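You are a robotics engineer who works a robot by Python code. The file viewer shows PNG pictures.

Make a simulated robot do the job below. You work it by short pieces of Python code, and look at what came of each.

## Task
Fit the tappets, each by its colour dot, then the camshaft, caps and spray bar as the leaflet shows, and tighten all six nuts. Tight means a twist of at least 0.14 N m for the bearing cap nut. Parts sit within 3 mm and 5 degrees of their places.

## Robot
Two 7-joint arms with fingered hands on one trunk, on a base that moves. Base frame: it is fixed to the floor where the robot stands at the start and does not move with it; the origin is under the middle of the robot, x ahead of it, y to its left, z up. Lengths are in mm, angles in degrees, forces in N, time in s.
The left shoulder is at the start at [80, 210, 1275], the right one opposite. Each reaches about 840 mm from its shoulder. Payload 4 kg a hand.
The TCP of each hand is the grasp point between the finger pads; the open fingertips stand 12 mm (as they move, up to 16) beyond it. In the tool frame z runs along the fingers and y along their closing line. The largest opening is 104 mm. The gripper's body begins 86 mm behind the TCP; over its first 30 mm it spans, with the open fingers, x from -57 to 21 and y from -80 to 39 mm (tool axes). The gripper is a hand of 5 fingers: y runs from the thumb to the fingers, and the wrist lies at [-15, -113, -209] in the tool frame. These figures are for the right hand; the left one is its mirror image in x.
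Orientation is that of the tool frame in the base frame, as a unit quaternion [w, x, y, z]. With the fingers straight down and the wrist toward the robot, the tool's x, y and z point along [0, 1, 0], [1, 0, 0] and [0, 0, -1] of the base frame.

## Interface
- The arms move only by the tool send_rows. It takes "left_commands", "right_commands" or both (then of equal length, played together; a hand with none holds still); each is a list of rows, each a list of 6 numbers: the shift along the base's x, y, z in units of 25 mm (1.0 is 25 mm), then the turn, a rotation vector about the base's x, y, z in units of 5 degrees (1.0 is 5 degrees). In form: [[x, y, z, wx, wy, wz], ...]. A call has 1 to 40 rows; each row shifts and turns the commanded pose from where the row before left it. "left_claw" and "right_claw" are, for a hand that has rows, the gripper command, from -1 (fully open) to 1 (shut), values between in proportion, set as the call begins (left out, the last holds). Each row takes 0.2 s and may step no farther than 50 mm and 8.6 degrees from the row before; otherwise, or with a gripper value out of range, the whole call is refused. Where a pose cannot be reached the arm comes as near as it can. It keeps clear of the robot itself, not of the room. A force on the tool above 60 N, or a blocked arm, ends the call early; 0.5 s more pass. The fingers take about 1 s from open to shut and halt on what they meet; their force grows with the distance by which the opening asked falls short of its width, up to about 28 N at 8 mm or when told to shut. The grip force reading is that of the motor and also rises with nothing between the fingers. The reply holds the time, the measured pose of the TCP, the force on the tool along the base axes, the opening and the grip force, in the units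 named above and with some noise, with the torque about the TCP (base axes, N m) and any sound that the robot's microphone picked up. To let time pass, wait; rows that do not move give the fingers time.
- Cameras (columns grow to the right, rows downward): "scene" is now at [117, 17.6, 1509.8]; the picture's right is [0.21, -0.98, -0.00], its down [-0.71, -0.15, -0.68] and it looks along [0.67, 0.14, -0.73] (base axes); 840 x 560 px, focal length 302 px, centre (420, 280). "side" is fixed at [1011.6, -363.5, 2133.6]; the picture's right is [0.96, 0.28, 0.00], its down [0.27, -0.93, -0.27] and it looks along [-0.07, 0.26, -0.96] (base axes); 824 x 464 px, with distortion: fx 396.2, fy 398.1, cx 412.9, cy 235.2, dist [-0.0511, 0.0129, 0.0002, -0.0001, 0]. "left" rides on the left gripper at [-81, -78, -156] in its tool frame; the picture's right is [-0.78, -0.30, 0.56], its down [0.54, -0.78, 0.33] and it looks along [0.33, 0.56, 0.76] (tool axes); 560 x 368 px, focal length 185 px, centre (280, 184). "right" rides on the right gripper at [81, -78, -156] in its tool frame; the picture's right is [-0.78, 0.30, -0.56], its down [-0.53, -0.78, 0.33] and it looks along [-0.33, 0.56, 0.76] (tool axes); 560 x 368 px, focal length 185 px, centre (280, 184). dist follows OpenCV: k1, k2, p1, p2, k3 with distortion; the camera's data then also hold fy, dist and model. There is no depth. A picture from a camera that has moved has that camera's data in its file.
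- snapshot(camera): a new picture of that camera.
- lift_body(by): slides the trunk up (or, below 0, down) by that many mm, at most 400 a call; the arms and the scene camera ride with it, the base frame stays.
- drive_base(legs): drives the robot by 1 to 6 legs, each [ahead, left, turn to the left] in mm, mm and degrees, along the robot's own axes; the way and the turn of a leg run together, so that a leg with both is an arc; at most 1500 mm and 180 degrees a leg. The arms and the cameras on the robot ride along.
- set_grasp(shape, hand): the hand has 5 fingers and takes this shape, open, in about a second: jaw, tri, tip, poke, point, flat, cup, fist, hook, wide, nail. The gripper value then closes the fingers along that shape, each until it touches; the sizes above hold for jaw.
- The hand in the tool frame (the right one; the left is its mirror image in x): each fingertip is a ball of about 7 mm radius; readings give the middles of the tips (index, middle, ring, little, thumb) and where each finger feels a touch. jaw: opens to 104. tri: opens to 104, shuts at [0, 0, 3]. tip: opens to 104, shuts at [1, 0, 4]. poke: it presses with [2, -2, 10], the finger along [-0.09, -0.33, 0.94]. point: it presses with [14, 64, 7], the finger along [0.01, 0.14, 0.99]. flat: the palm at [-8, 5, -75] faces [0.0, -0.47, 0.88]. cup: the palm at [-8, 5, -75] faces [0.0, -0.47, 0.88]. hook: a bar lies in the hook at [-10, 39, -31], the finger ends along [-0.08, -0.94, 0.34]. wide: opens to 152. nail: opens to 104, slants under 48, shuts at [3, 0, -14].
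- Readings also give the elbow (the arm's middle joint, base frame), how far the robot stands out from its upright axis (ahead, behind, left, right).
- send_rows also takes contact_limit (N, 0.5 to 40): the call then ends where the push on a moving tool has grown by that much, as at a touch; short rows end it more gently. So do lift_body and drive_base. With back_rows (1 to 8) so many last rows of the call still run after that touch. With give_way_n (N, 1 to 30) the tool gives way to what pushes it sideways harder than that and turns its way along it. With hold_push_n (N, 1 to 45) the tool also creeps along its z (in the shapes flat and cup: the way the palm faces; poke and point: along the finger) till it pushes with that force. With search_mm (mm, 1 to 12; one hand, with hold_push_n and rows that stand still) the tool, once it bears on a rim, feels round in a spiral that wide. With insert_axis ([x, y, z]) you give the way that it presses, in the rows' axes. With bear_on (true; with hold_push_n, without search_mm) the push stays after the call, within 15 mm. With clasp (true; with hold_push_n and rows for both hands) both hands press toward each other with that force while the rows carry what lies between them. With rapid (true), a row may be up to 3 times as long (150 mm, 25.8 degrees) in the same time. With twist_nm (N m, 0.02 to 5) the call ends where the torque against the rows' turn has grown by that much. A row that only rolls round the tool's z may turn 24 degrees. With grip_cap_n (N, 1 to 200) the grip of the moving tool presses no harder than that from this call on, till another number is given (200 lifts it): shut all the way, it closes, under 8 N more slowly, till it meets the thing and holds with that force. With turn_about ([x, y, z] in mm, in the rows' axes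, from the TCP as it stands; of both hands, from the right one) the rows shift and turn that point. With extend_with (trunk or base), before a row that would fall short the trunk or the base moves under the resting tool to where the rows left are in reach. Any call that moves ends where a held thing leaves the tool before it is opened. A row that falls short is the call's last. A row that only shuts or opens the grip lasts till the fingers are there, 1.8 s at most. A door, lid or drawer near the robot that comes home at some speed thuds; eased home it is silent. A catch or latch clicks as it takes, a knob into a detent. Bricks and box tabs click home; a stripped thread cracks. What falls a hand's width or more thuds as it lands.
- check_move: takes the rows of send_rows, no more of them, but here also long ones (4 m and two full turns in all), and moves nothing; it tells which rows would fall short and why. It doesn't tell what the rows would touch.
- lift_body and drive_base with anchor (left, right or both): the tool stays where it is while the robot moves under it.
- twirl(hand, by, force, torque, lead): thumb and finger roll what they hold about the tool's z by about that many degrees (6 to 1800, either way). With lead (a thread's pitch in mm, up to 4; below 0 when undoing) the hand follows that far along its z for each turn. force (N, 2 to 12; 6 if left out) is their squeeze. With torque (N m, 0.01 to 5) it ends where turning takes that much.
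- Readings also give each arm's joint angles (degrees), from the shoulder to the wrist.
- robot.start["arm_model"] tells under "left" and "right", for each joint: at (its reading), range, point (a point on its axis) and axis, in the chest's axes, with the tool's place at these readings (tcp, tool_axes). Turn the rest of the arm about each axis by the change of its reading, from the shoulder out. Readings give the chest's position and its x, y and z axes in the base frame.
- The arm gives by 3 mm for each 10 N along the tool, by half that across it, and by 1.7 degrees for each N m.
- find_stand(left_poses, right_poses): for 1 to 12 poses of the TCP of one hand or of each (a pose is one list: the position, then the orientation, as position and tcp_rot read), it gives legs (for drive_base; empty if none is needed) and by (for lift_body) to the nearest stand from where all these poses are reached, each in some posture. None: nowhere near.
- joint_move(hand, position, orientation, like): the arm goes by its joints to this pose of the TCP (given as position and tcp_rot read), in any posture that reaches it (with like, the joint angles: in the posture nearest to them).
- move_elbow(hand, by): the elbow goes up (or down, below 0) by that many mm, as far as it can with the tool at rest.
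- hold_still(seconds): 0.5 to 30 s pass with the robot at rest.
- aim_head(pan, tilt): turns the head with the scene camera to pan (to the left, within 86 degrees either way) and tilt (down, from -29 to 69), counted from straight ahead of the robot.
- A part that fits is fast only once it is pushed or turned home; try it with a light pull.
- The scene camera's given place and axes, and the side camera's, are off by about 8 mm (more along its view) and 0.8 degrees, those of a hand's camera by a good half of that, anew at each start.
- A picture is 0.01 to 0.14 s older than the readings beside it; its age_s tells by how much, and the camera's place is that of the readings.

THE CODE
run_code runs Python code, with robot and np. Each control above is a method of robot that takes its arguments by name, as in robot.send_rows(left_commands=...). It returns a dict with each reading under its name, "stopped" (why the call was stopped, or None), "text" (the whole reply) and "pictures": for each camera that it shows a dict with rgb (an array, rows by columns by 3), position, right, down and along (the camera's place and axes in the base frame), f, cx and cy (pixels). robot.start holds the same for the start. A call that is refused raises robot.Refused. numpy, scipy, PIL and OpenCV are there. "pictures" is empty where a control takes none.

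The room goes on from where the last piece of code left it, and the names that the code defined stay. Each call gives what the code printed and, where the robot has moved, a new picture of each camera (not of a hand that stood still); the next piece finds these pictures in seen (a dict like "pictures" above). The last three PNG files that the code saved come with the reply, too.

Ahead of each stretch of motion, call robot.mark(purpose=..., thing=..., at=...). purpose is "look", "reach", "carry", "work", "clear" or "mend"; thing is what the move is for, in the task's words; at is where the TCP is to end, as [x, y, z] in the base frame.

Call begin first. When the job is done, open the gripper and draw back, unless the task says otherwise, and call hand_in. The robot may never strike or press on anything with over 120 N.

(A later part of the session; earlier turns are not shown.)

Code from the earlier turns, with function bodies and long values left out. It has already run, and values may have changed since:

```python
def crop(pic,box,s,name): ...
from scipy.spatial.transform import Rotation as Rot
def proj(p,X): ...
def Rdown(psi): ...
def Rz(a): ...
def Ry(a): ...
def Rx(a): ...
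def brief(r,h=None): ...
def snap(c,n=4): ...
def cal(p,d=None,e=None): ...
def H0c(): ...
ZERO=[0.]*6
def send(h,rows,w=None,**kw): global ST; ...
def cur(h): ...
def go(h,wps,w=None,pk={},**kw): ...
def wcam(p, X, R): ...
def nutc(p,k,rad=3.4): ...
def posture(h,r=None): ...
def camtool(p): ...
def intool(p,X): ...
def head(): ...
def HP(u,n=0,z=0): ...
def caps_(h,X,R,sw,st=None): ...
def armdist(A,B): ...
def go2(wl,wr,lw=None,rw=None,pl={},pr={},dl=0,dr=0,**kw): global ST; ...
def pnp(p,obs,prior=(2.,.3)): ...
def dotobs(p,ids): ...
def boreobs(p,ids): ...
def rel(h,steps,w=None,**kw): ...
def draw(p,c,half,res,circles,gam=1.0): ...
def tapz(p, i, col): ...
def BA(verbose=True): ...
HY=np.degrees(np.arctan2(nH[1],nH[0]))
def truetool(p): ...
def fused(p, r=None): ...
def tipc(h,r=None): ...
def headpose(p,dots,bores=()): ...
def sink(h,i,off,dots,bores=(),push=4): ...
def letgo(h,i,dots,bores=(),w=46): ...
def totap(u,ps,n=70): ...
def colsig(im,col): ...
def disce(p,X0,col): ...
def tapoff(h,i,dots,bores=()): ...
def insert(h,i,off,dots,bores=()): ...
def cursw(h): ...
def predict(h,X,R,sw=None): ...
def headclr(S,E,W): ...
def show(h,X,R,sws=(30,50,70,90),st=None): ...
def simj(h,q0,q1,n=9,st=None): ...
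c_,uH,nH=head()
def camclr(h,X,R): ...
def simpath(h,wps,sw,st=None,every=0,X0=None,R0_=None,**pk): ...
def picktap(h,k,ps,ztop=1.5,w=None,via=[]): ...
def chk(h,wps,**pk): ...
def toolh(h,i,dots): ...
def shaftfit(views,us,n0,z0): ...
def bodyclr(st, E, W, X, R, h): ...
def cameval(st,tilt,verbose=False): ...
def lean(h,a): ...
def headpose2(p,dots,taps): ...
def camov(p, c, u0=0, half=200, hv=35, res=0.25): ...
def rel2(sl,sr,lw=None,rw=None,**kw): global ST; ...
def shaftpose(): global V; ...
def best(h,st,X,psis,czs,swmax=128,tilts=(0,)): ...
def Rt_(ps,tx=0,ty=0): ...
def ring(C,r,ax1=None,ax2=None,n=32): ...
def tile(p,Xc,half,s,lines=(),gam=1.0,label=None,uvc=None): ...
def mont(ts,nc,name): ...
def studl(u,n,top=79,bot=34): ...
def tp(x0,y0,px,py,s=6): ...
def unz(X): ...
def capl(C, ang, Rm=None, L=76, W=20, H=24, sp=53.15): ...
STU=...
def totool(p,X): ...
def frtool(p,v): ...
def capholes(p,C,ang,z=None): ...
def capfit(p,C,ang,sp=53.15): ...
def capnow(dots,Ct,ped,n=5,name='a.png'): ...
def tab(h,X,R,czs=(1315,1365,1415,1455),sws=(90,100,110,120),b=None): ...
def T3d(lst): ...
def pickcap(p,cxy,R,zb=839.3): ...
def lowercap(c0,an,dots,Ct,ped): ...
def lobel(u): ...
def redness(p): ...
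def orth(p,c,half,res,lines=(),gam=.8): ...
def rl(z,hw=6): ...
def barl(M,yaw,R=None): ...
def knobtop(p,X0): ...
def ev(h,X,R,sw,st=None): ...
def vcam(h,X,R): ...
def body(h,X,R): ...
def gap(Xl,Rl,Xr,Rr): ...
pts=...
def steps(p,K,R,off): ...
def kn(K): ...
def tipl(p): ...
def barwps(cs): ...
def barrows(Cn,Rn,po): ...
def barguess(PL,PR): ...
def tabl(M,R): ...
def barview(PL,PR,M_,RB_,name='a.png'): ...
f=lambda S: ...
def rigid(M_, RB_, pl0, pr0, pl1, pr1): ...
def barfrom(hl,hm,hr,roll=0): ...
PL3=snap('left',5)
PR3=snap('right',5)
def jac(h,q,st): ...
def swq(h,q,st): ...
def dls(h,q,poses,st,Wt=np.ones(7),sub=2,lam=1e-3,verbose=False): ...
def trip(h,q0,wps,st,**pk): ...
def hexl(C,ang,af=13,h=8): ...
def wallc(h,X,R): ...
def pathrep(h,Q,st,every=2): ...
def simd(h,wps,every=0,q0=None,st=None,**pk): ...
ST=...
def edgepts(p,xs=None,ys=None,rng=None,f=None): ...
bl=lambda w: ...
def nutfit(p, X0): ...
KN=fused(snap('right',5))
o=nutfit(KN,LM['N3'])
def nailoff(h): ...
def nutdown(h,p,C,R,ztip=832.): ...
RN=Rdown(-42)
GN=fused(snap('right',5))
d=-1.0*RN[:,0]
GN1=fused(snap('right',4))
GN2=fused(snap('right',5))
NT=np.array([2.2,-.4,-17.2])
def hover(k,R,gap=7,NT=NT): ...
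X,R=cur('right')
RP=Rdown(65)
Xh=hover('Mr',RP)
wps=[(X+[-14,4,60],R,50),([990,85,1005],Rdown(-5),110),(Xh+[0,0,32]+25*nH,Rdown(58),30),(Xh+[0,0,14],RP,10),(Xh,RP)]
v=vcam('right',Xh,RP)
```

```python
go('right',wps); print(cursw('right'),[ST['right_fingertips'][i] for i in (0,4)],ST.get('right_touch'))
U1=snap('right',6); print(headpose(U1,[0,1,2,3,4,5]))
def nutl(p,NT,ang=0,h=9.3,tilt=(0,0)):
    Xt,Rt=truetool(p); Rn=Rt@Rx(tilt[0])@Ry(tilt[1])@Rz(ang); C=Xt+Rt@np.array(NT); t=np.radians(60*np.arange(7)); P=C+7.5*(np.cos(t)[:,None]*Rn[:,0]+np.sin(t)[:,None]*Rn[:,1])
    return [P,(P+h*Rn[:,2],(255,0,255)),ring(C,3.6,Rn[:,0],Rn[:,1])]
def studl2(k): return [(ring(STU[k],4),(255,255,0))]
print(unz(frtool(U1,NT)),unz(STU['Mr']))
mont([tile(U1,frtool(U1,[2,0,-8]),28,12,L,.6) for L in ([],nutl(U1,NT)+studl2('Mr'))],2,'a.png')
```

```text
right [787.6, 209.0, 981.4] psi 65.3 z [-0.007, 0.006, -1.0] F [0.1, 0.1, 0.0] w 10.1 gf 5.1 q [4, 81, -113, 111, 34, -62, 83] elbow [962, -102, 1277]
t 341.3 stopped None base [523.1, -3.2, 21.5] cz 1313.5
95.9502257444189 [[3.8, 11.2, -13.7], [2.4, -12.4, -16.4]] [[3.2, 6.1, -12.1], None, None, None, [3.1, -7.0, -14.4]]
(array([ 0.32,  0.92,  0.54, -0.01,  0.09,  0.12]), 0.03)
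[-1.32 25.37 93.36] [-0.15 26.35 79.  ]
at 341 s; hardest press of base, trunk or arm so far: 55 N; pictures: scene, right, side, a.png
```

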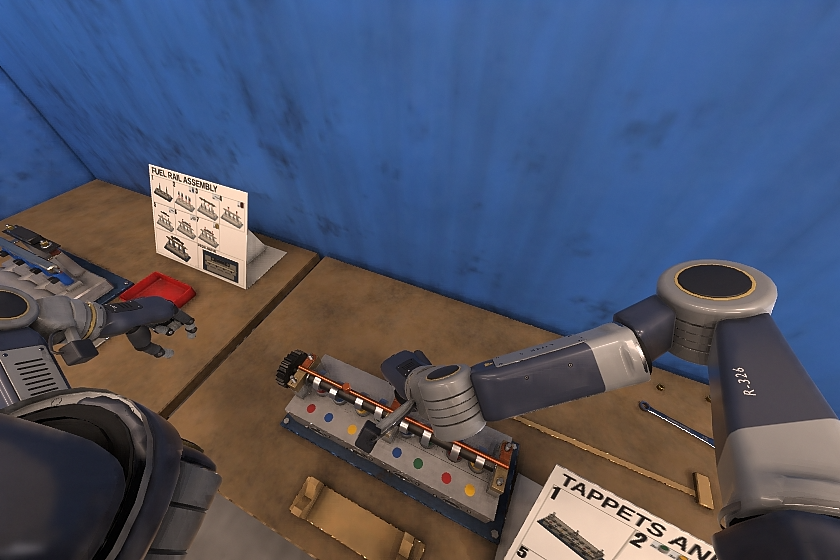

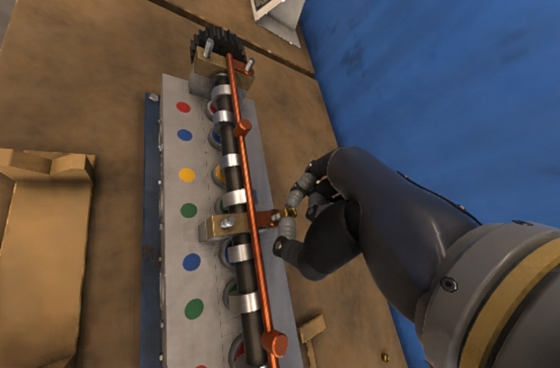

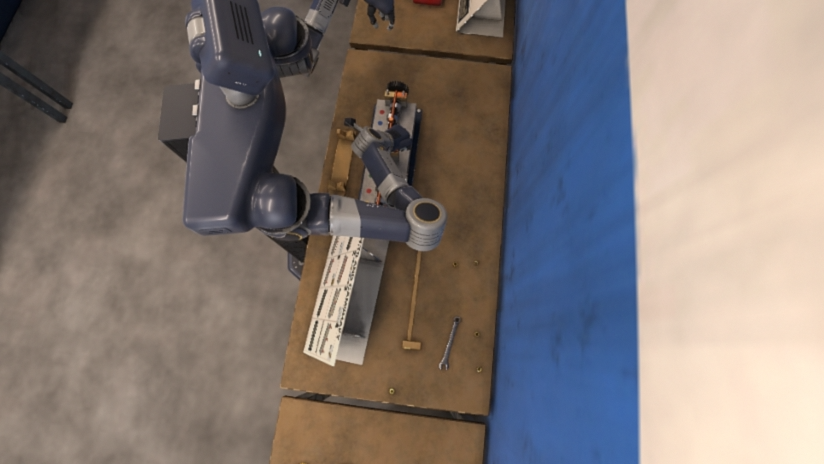

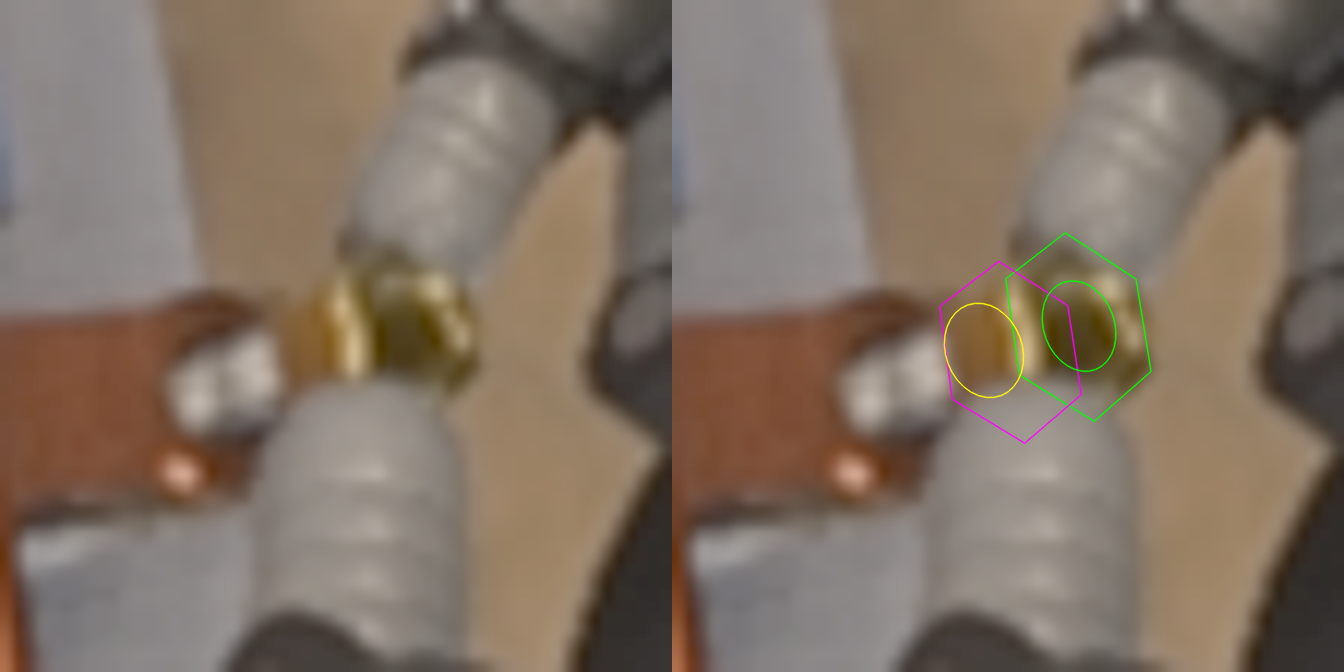

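```python
def nutstate(h,dots,k,NT,name='a.png',n=5,ang=0):
    p=snap(h,n); e=headpose(p,dots); C=frtool(p,NT); v=unz(C)-unz(STU[k]); print(e[1],'nut top over the stud top (u,n,z)',np.round(v,2),'tilt',np.round(truetool(p)[1][:2,2]*57.3,1))
    if name: mont([tile(p,frtool(p,[NT[0],0,-10]),28,12,L,.6) for L in ([],nutl(p,NT,ang)+studl2(k))],2,name)
    return p,STU[k]-C
d=STU['Mr']-frtool(U1,NT)
rel('right',[[d[0],d[1],-1.5],[0,0,-1.5]])
U2,d=nutstate('right',[0,1,2,3,4,5],'Mr',NT,None)
if np.hypot(*d[:2])<1.5:
    rel('right',[[d[0],d[1],-.5]]+[[0,0,0]]*6,hold_push_n=2); brief(ST,'right'); print(ST.get('right_touch'),ST['text'][-300:])
    U3,d=nutstate('right',[0,1,2,3,4,5],'Mr',NT)
```

```text
0.03 nut top over the stud top (u,n,z) [ 0.17  0.74 11.83] tilt [-0.5  0.2]
right [789.2, 211.2, 976.8] psi 65.0 z [-0.007, 0.006, -1.0] F [0.9, 1.5, 1.5] w 10.1 gf 4.6 q [4, 81, -113, 110, 33, -62, 83] elbow [964, -100, 1272]
t 343.4 stopped None base [523.1, -3.2, 21.5] cz 1313.5
[[2.3, 5.9, -10.9], None, None, None, [2.7, -7.6, -15.5]] 1.0, 149.0]
robot x, y, heading: [523.1, -3.2, 21.5]
stands out: [442.0, 270.0, 647.0, 318.0]
chest position: [523.3, -3.4, 1313.5]
chest axes: [[0.9317, 0.3633, -0.0009], [-0.3633, 0.9317, -0.0008], [0.0006, 0.0011, 1.0]]
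head pan, tilt: [11.9, 46.7]
hardest press of base, trunk or arm so far: 55 N
0.04 nut top over the stud top (u,n,z) [0.03 0.42 8.83] tilt [-0.4  0.2]
at 343 s; hardest press of base, trunk or arm so far: 55 N; pictures: scene, right, side, a.png
```

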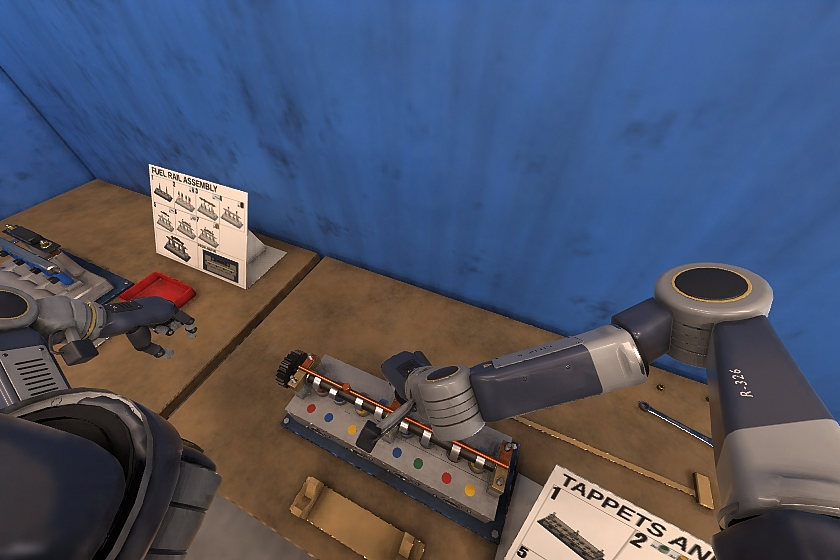

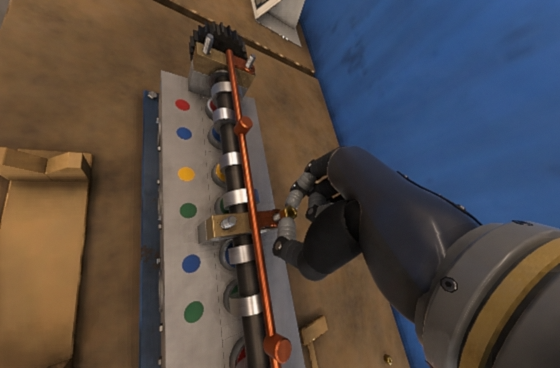

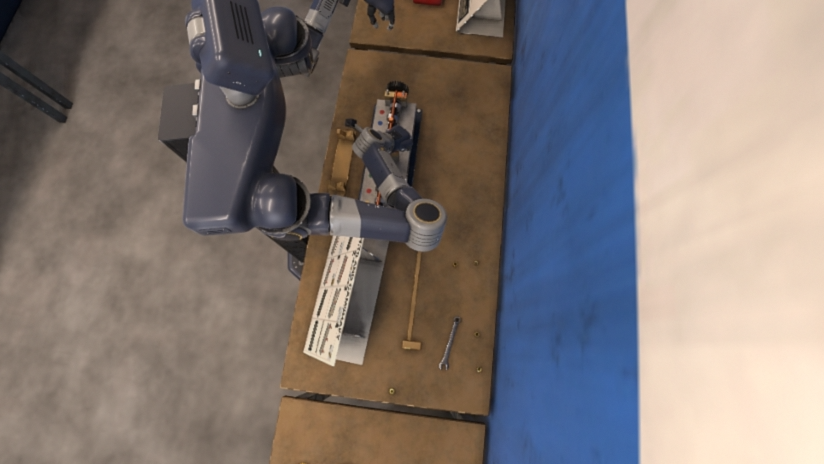

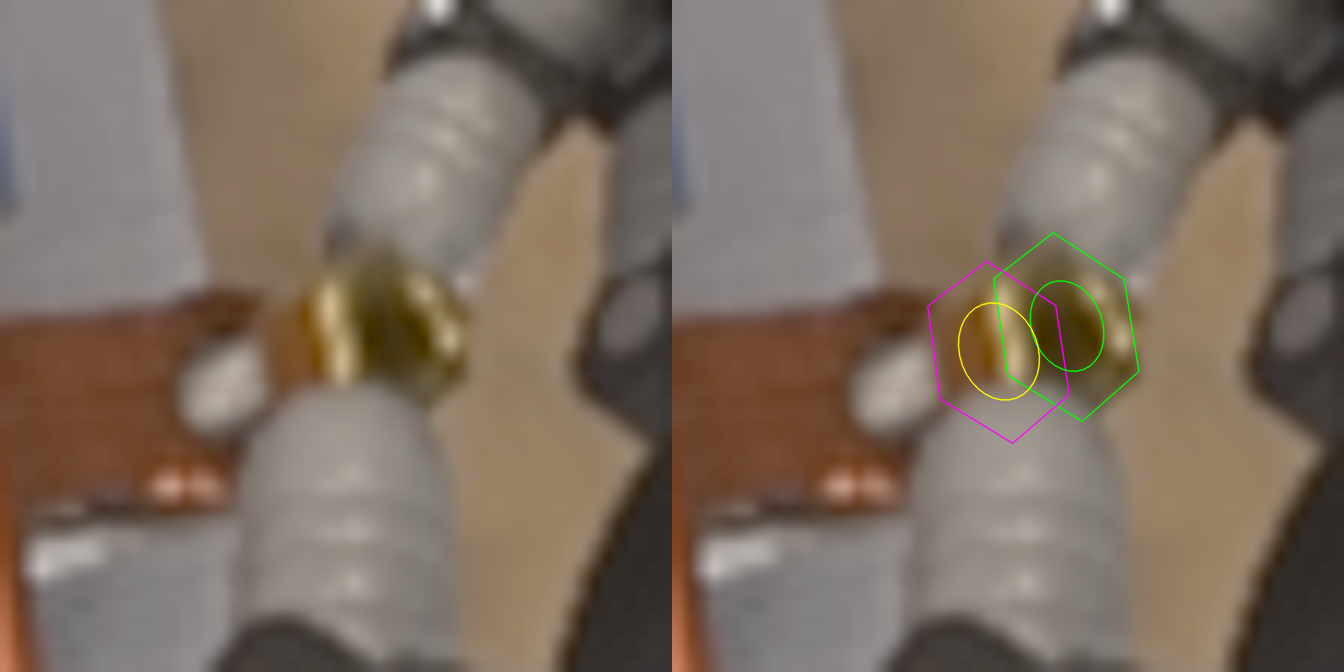

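```python
robot.mark(purpose='work',thing='bearing cap nut',at=[float(v) for v in cur('right')[0]-[0,0,17]])
t0=ST['t']; ST=robot.twirl(hand='right',by=360,force=6,lead=1.25); brief(ST,'right'); print(ST['t']-t0,[ST['right_fingertips'][i] for i in (0,4)],ST.get('right_touch'))
print([l for l in ST['text'].split('\n') if not l.startswith(('left_','right_','chest','head pan','stands','robot x','trunk'))])
U4,d=nutstate('right',[0,1,2,3,4,5],'Mr',NT)
```

```text
right [789.6, 209.0, 974.9] psi 65.0 z [-0.007, 0.006, -1.0] F [1.2, -0.5, 0.0] w 17.4 gf 0.0 q [4, 80, -114, 110, 33, -62, 83] elbow [966, -102, 1271]
t 363.9 stopped None base [523.1, -3.3, 21.5] cz 1313.5
20.5 [[8.0, 16.3, -14.2], [-1.7, -15.2, -14.4]] None
['t: 363.9', 'hardest press of base, trunk or arm so far: 55 N', 'fingers rolled: 362.0', 'strokes: 10']
0.03 nut top over the stud top (u,n,z) [-0.41 -0.16  6.44] tilt [-0.4  0.2]
at 364 s; hardest press of base, trunk or arm so far: 55 N; pictures: scene, right, side, a.png
```

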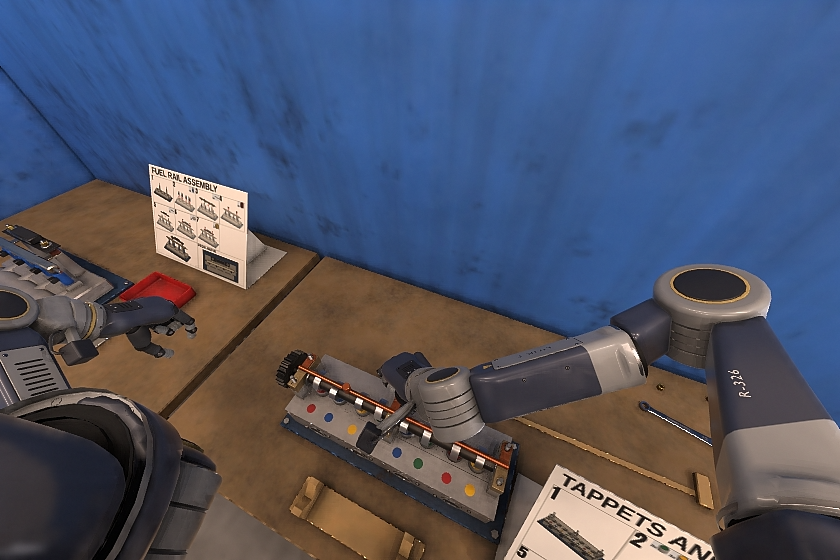

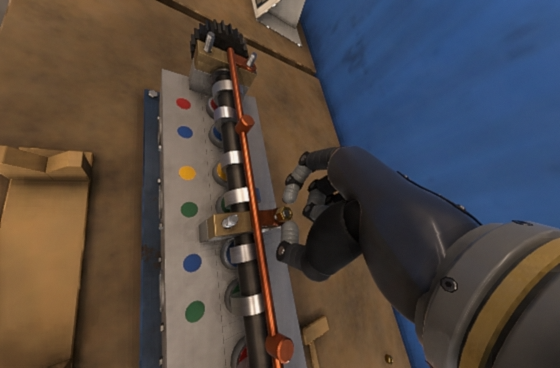

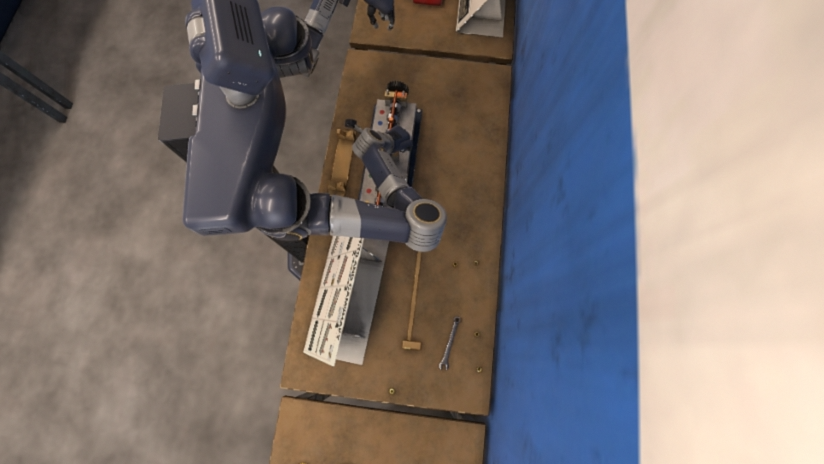

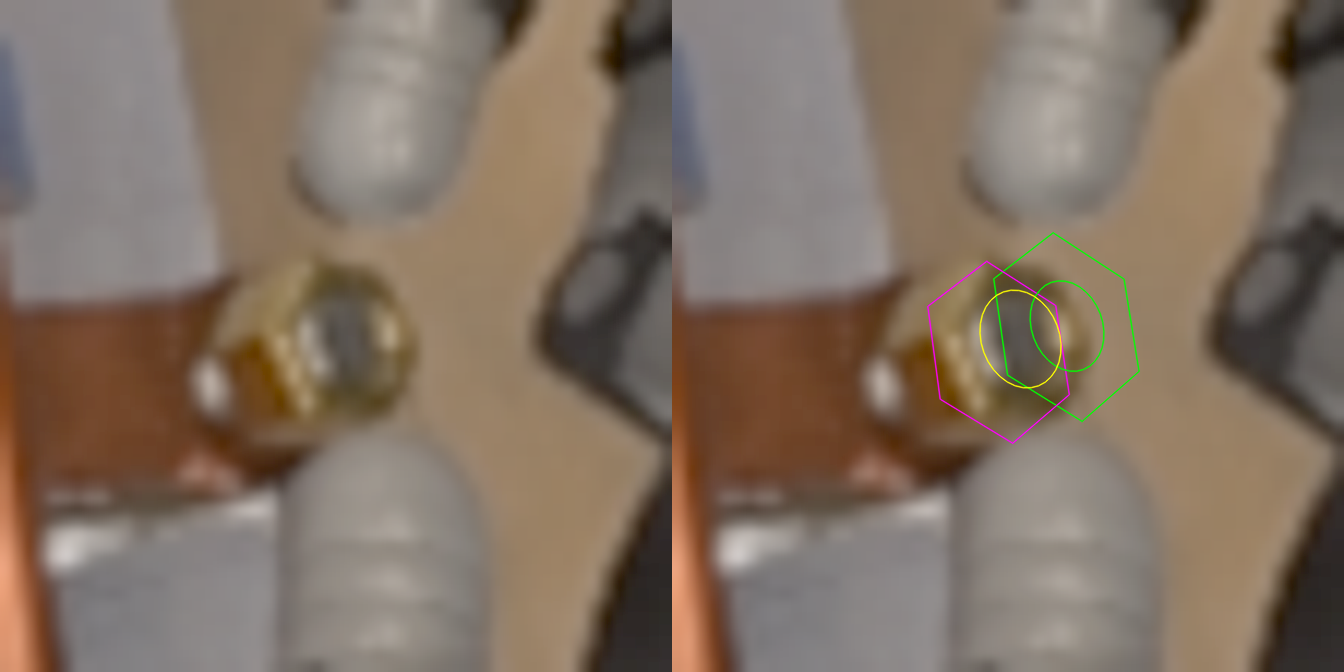

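```python
import time; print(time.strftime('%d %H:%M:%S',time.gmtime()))
def info(): return [l for l in ST['text'].split('\n') if not l.startswith(('left_','right_','chest','head pan','stands','robot x','trunk','t:','hardest'))]
def nutz(p,k,zs,ang,name='a.png',h=9):
    def L(z):
        C=STU[k]+[0,0,z]; return hexl(C,ang,13,h)+studl2(k)
    mont([tile(p,STU[k]-[0,0,8],24,14,[],.6)]+[tile(p,STU[k]-[0,0,8],24,14,L(z),.6) for z in zs],2,name)
d=STU['Mr']+[0,0,-.7]-frtool(U4,NT); print(d)
rel('right',[d*.6,d*.4]); brief(ST,'right')
U5,d=nutstate('right',[0,1,2,3,4,5],'Mr',NT,None)
t0=ST['t']; ST=robot.twirl(hand='right',by=360,force=6,lead=1.25,torque=0.05); brief(ST,'right'); print(ST['t']-t0,[ST['right_fingertips'][i] for i in (0,4)],info())
U6,d=nutstate('right',[0,1,2,3,4,5],'Mr',NT,None)
mont([tile(p,STU['Mr']-[0,0,8],24,14,L,.6) for L in ([],studl2('Mr')+[ring(STU['Mr']-[0,0,z],6.5) for z in (2,)]) for p in (U5,U6)],2,'a.png')
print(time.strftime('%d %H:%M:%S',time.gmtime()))
```

```text
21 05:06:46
[ 0.09707194  0.43227469 -7.13576411]
right [789.7, 212.6, 967.2] psi 65.2 z [-0.005, 0.007, -1.0] F [0.4, 0.2, -0.9] w 19.8 gf 0.0 q [4, 79, -114, 109, 32, -61, 83] elbow [961, -102, 1264]
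t 365.5 stopped None base [523.1, -3.2, 21.5] cz 1313.5
0.02 nut top over the stud top (u,n,z) [ 1.01  1.47 -1.29] tilt [-0.5  0.2]
right [790.0, 211.2, 965.7] psi 65.2 z [-0.005, 0.007, -1.0] F [0.2, 0.7, 0.2] w 16.8 gf 0.1 q [4, 79, -114, 109, 31, -61, 83] elbow [961, -102, 1264]
t 390.2 stopped None base [523.1, -3.2, 21.5] cz 1313.5
24.69999999999999 [[8.1, 16.4, -12.0], [-1.8, -16.3, -14.8]] ['fingers rolled: 361.0', 'strokes: 11']
0.04 nut top over the stud top (u,n,z) [ 0.68  1.05 -2.12] tilt [-0.4  0.2]
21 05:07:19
at 390 s; hardest press of base, trunk or arm so far: 55 N; pictures: scene, right, side, a.png
```

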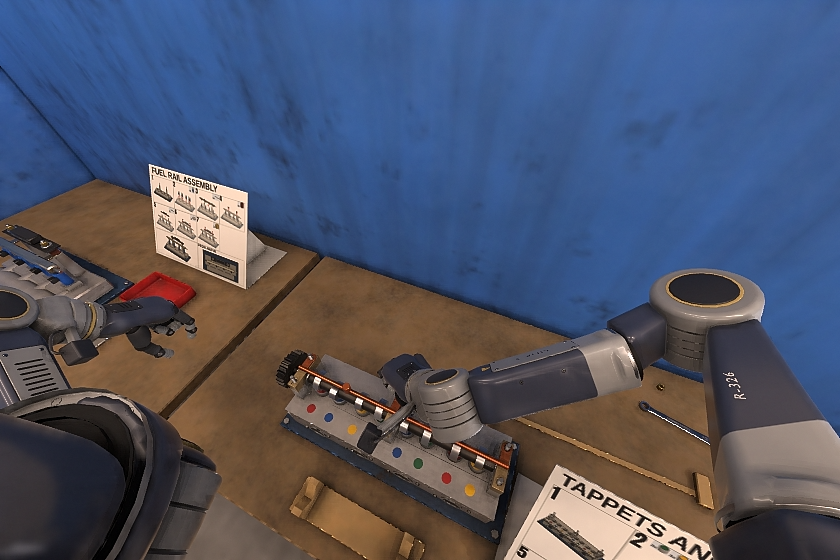

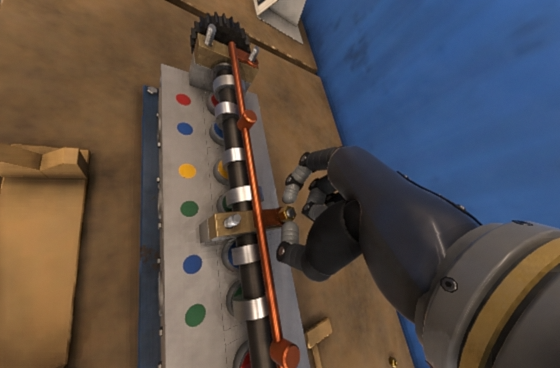

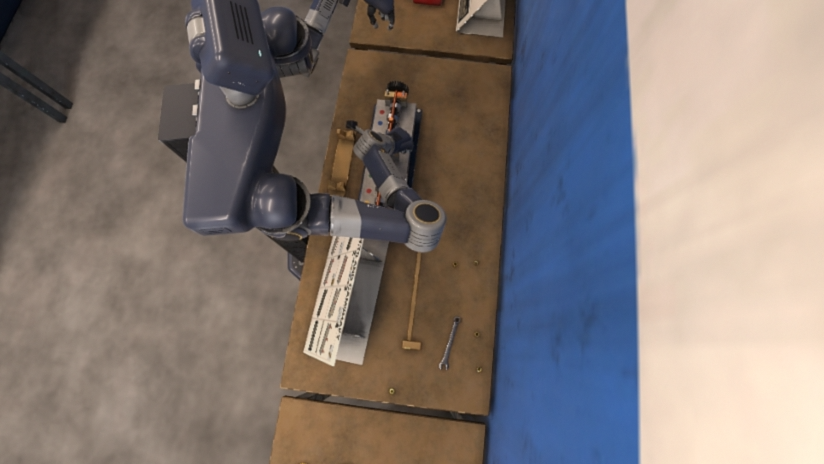

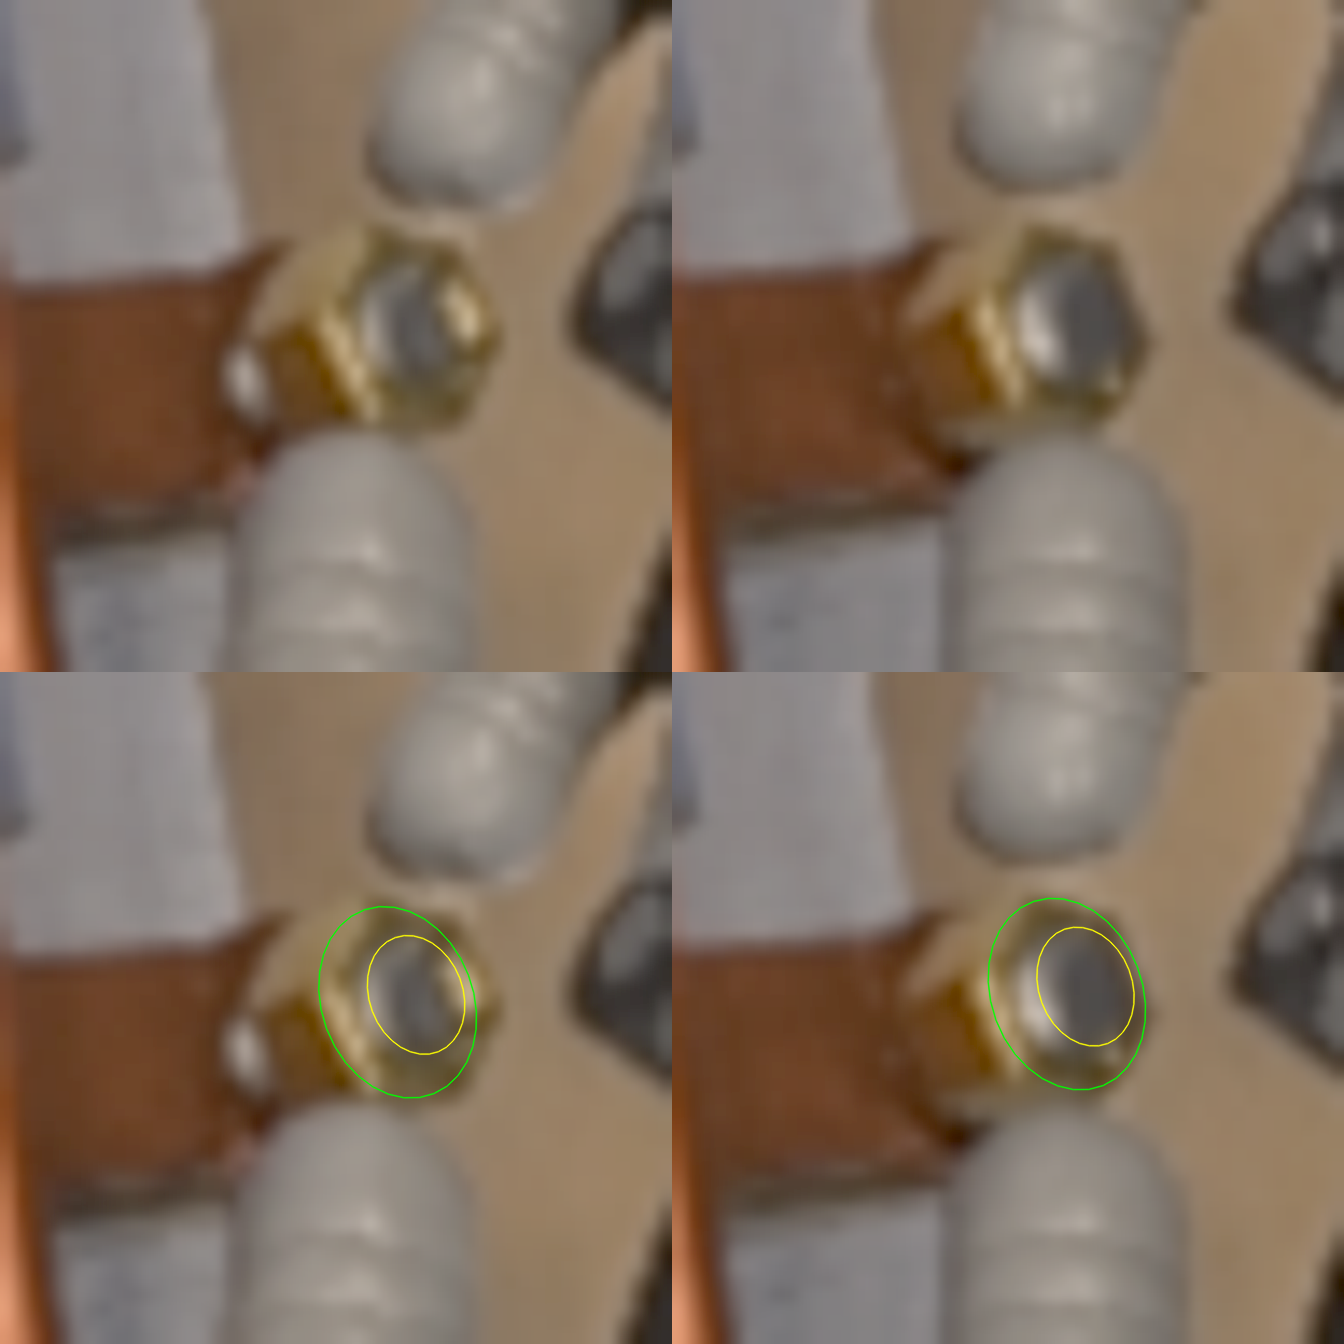

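```python
def nutfitview(p,k,z,ang,h): return tile(p,STU[k]-[0,0,8],24,14,hexl(STU[k]+[0,0,z],ang,13,h),.6)
mont([nutfitview(U5,'Mr',-.7,40,10),nutfitview(U5,'Mr',-.7,30,10),nutfitview(U6,'Mr',-2.7,35,10),nutfitview(U6,'Mr',-2.7,45,10)],2,'a.png')
```

```text
at 390 s; hardest press of base, trunk or arm so far: 55 N; pictures: a.png
```

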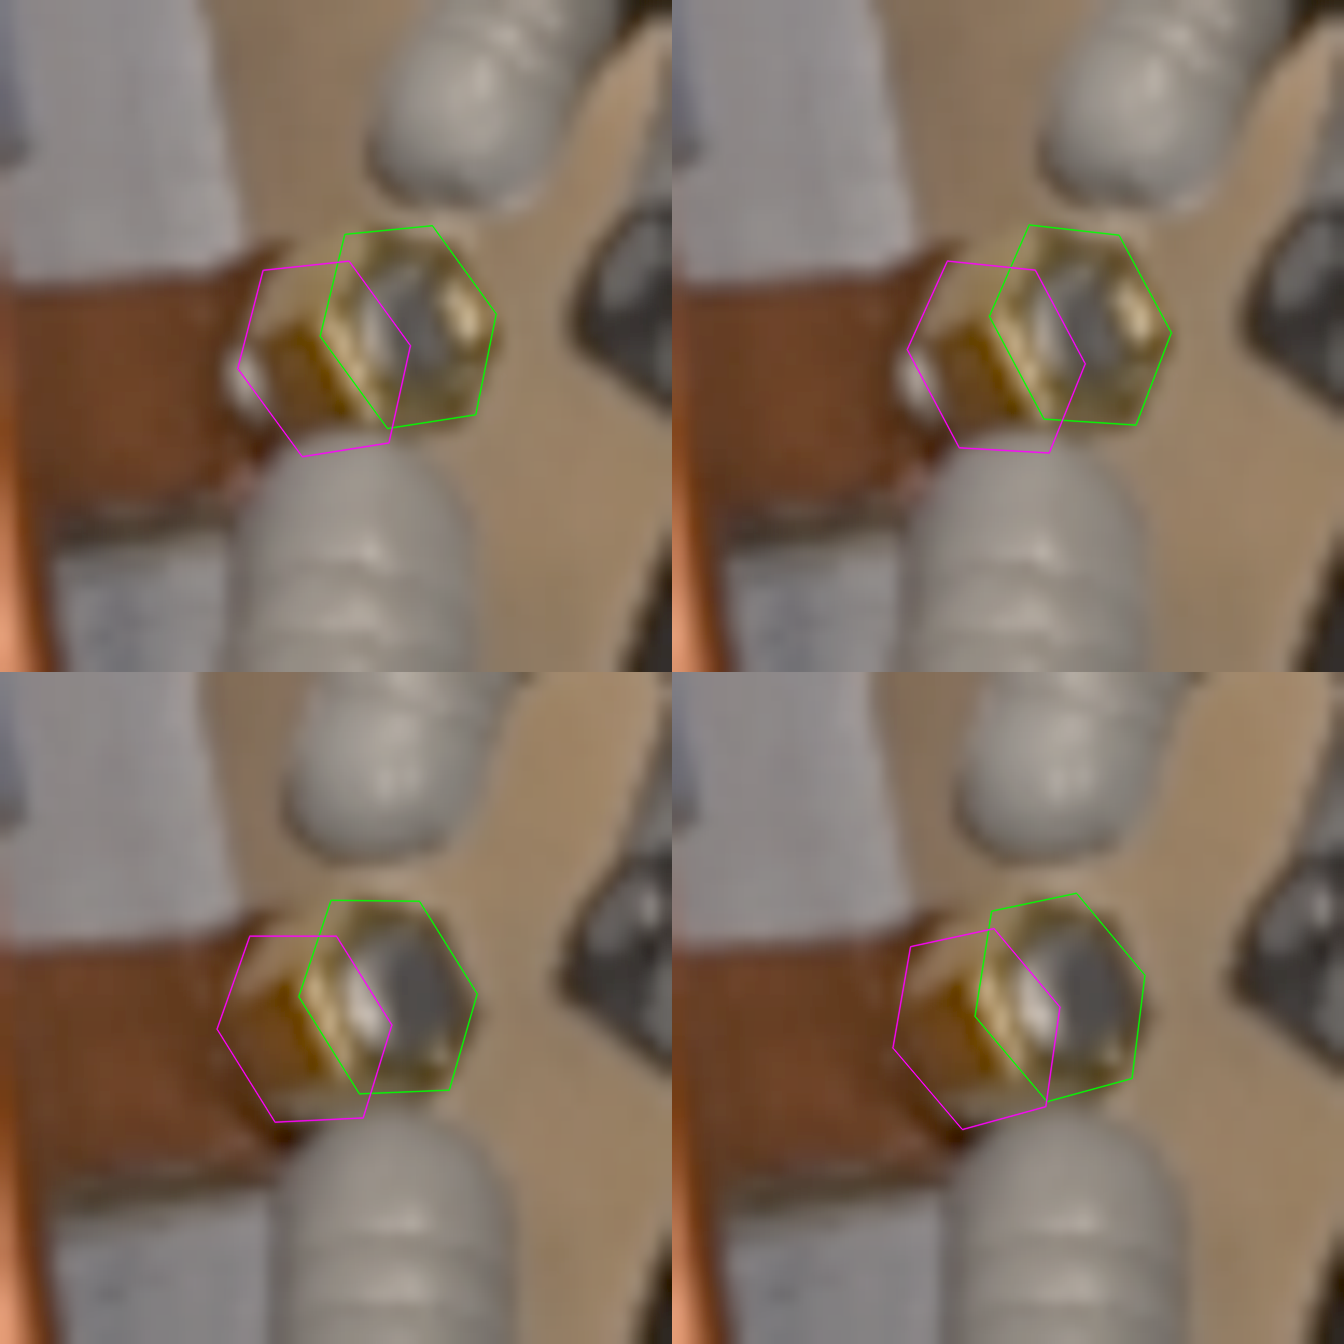

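```python
d=-.7*uH-.9*nH
rel('right',[[d[0],d[1],-.3]])
t0=ST['t']; ST=robot.twirl(hand='right',by=1080,force=6,lead=1.8,torque=0.06); brief(ST,'right'); print(ST['t']-t0,[ST['right_fingertips'][i] for i in (0,4)],ST.get('right_touch'),info())
U7,d=nutstate('right',[0,1,2,3,4],'Mr',NT,None)
mont([tile(U7,STU['Mr']-[0,0,8],24,14,[],.6),nutfitview(U7,'Mr',-7.7,30,9.5)],2,'a.png')
```

```text
right [787.7, 210.7, 962.7] psi 63.8 z [-0.003, -0.003, -1.0] F [1.1, 0.1, 0.5] w 32.5 gf 0.2 q [4, 77, -114, 109, 30, -63, 84] elbow [959, -102, 1256]
t 443.7 stopped the twist at the wrist rose to the torque asked for base [523.1, -3.2, 21.5] cz 1316.9
52.80000000000001 [[2.4, 23.3, -13.9], [1.8, -24.0, -15.1]] None ['fingers rolled: 844.0', 'strokes: 20', 'stopped: the twist at the wrist rose to the torque asked for']
0.01 nut top over the stud top (u,n,z) [-0.68  0.3  -5.47] tilt [-0.1 -0.5]
at 444 s; hardest press of base, trunk or arm so far: 55 N; pictures: scene, right, side, a.png
```

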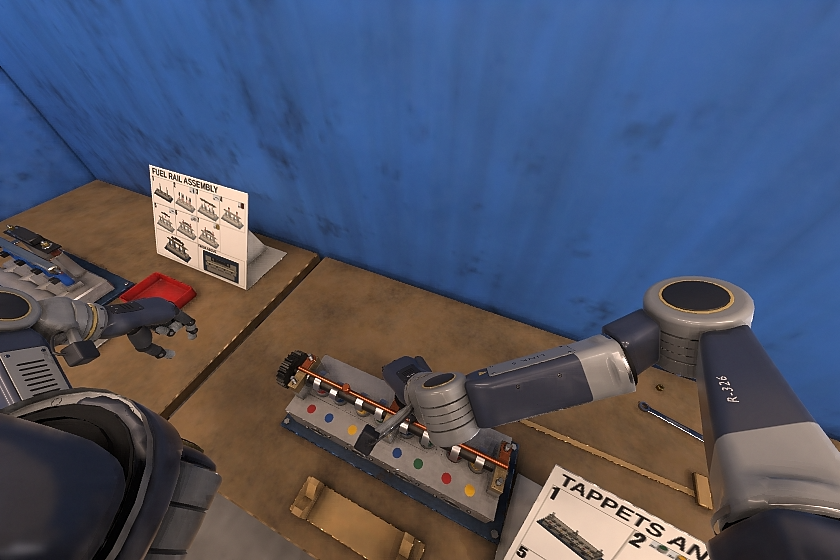

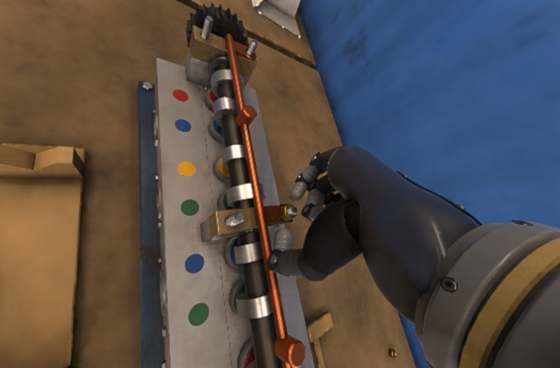

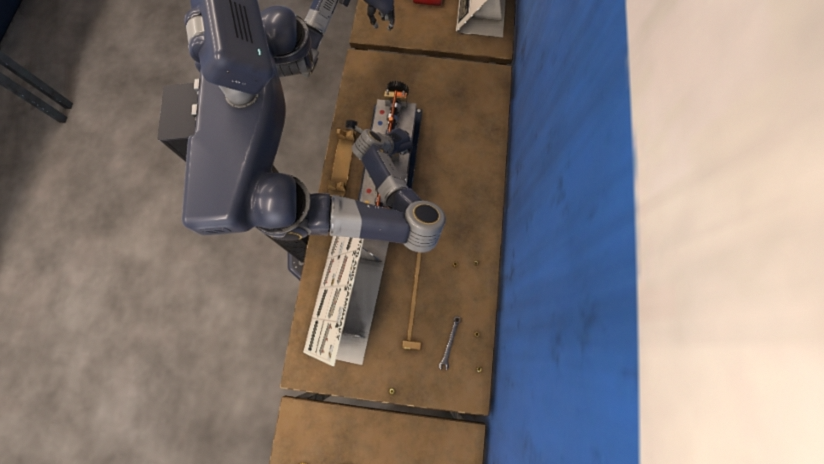

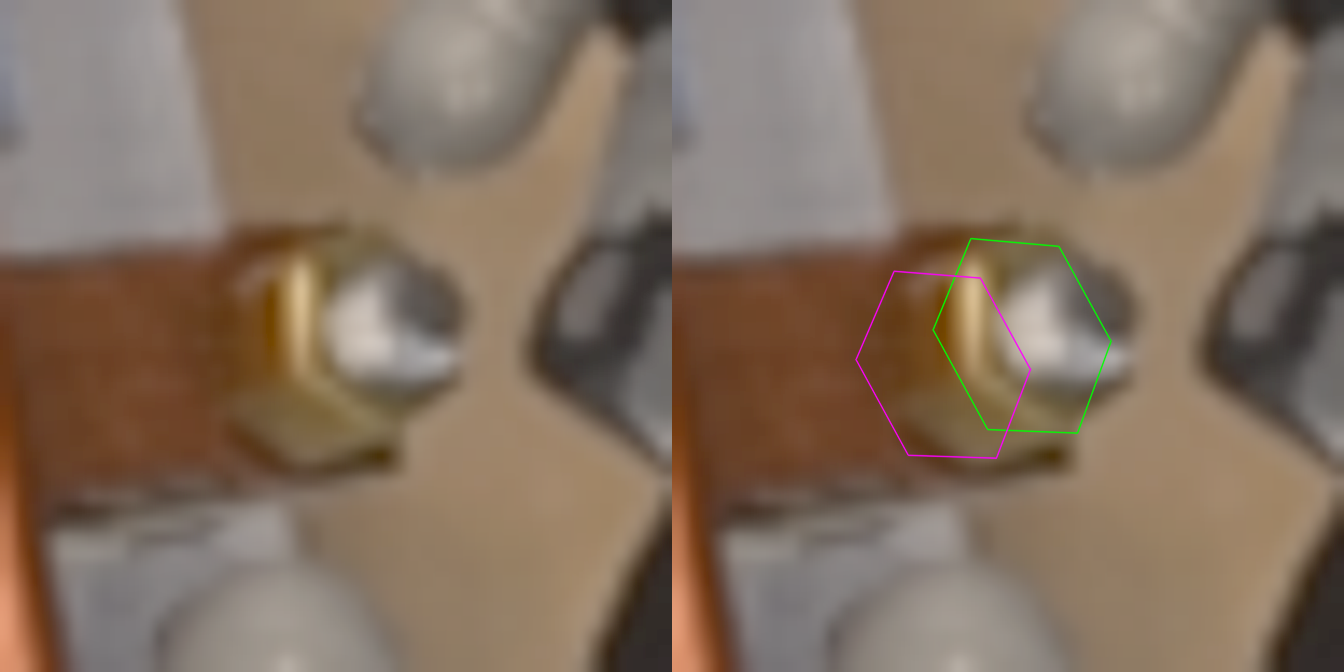

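```python
MT=HP(-.1,26.4,61.8); RT=Rz(HY)
def nv(p,k,z,ang,h,half=24,s=14): return tile(p,STU[k]-[0,0,10],half,s,hexl(STU[k]+[0,0,z],ang,13,h)+studl2(k)+[(l,(0,255,255)) for l in tabl(MT,RT)[:-1]],.6)
UL=snap('left',6); print(proj(cal(UL),STU['Mr']))
mont([tile(U7,STU['Mr']-[0,0,10],24,14,[],.6),nv(U7,'Mr',-5,2,8.5),nv(U7,'Mr',-6.5,2,8.5),nv(U6,'Mr',-2.7,24,8.5)],2,'a.png'); crop(UL,(340,0,560,150),5,'b.png')
```

```text
[[ 662.1677787  -163.75284228]]
at 444 s; hardest press of base, trunk or arm so far: 55 N; pictures: a.png, b.png
```

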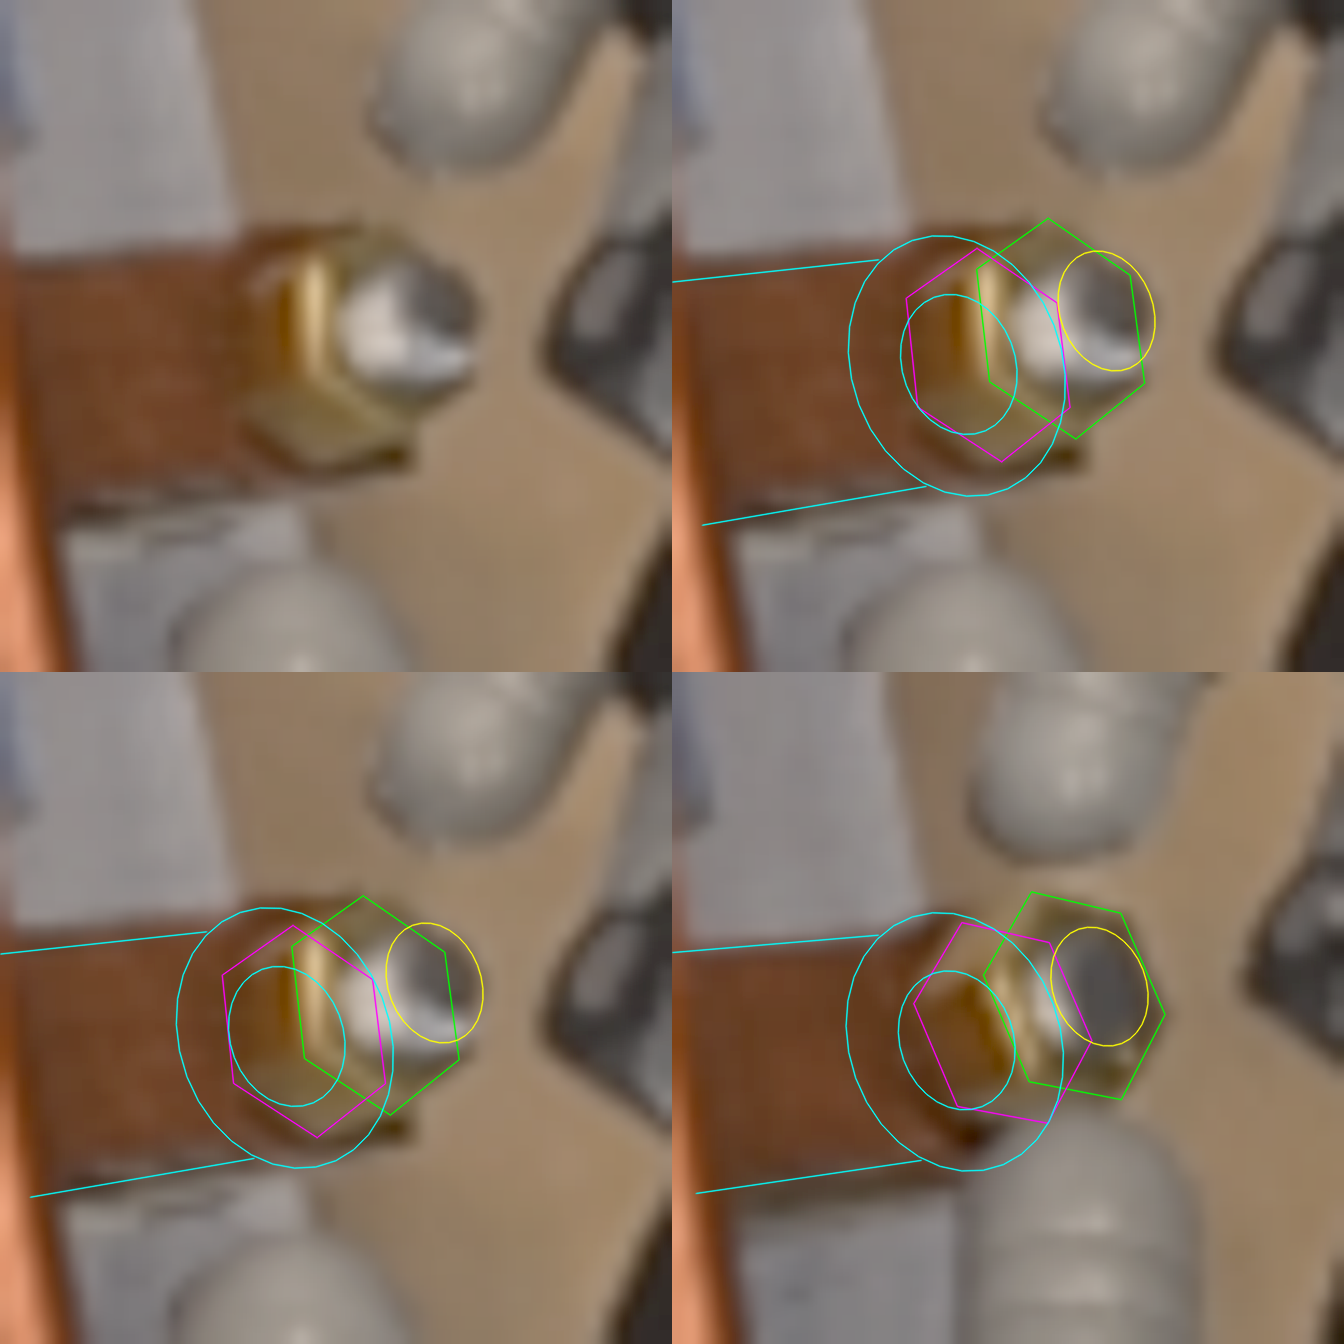

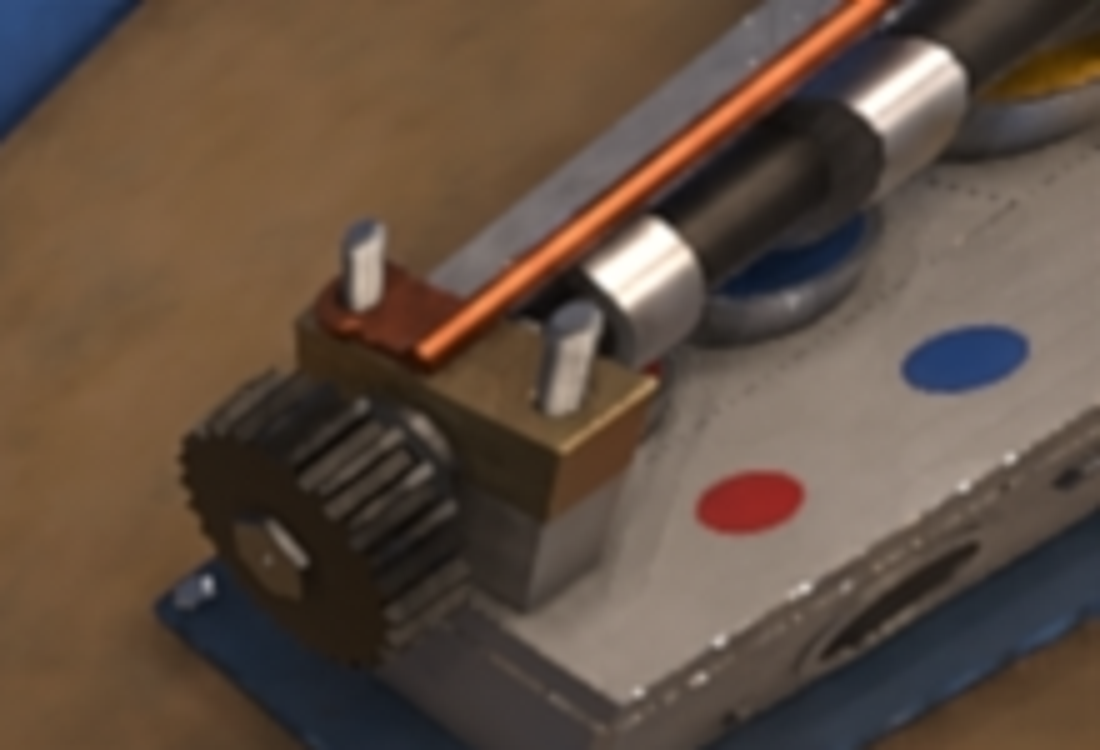

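```python
fused(UL); ob=dotobs(UL,[0,1])+[(STU['Lr'],(340+(365+.5)/5-.5,(230+.5)/5-.5)),(STU['Lf'],(340+(577+.5)/5-.5,(317+.5)/5-.5))]; print(pnp(UL,ob,(3,.5)))
def pedl(u,zc=59.5,zt=62):
    M=HP(u,26.4,zt); n_,u_,z_=RT.T
    L=[ring(M,9.3,u_,n_)]+[np.array([M+s*8*u_-5*n_,M+s*8*u_-23*n_]) for s in (-1,1)]
    return [(l,(0,255,255)) for l in L]+capl(HP(u,-.2,zc),HY)[:1]+[(ring(HP(u,n,79),4),(255,255,0)) for n in (26.35,-26.8)]
mont([tile(UL,HP(208.7,0,62),48,7,pedl(208.7),.6),tile(PL3,HP(208.7,0,62),48,7,pedl(208.7),.6),tile(PR3,HP(-208.7,0,62),48,7,pedl(-208.7),.6),tile(U7,HP(208.7,0,62),42,8,pedl(208.7),.6)],2,'a.png')
mont([tile(UL,HP(208.7,0,62),48,7,[],.6),tile(PL3,HP(208.7,0,62),48,7,[],.6),tile(PR3,HP(-208.7,0,62),48,7,[],.6),tile(U7,HP(208.7,0,62),42,8,[],.6)],2,'b.png')
```

```text
(array([-0.55, -1.69,  2.22, -0.16,  0.36,  0.13]), 0.03)
at 444 s; hardest press of base, trunk or arm so far: 55 N; pictures: a.png, b.png
```

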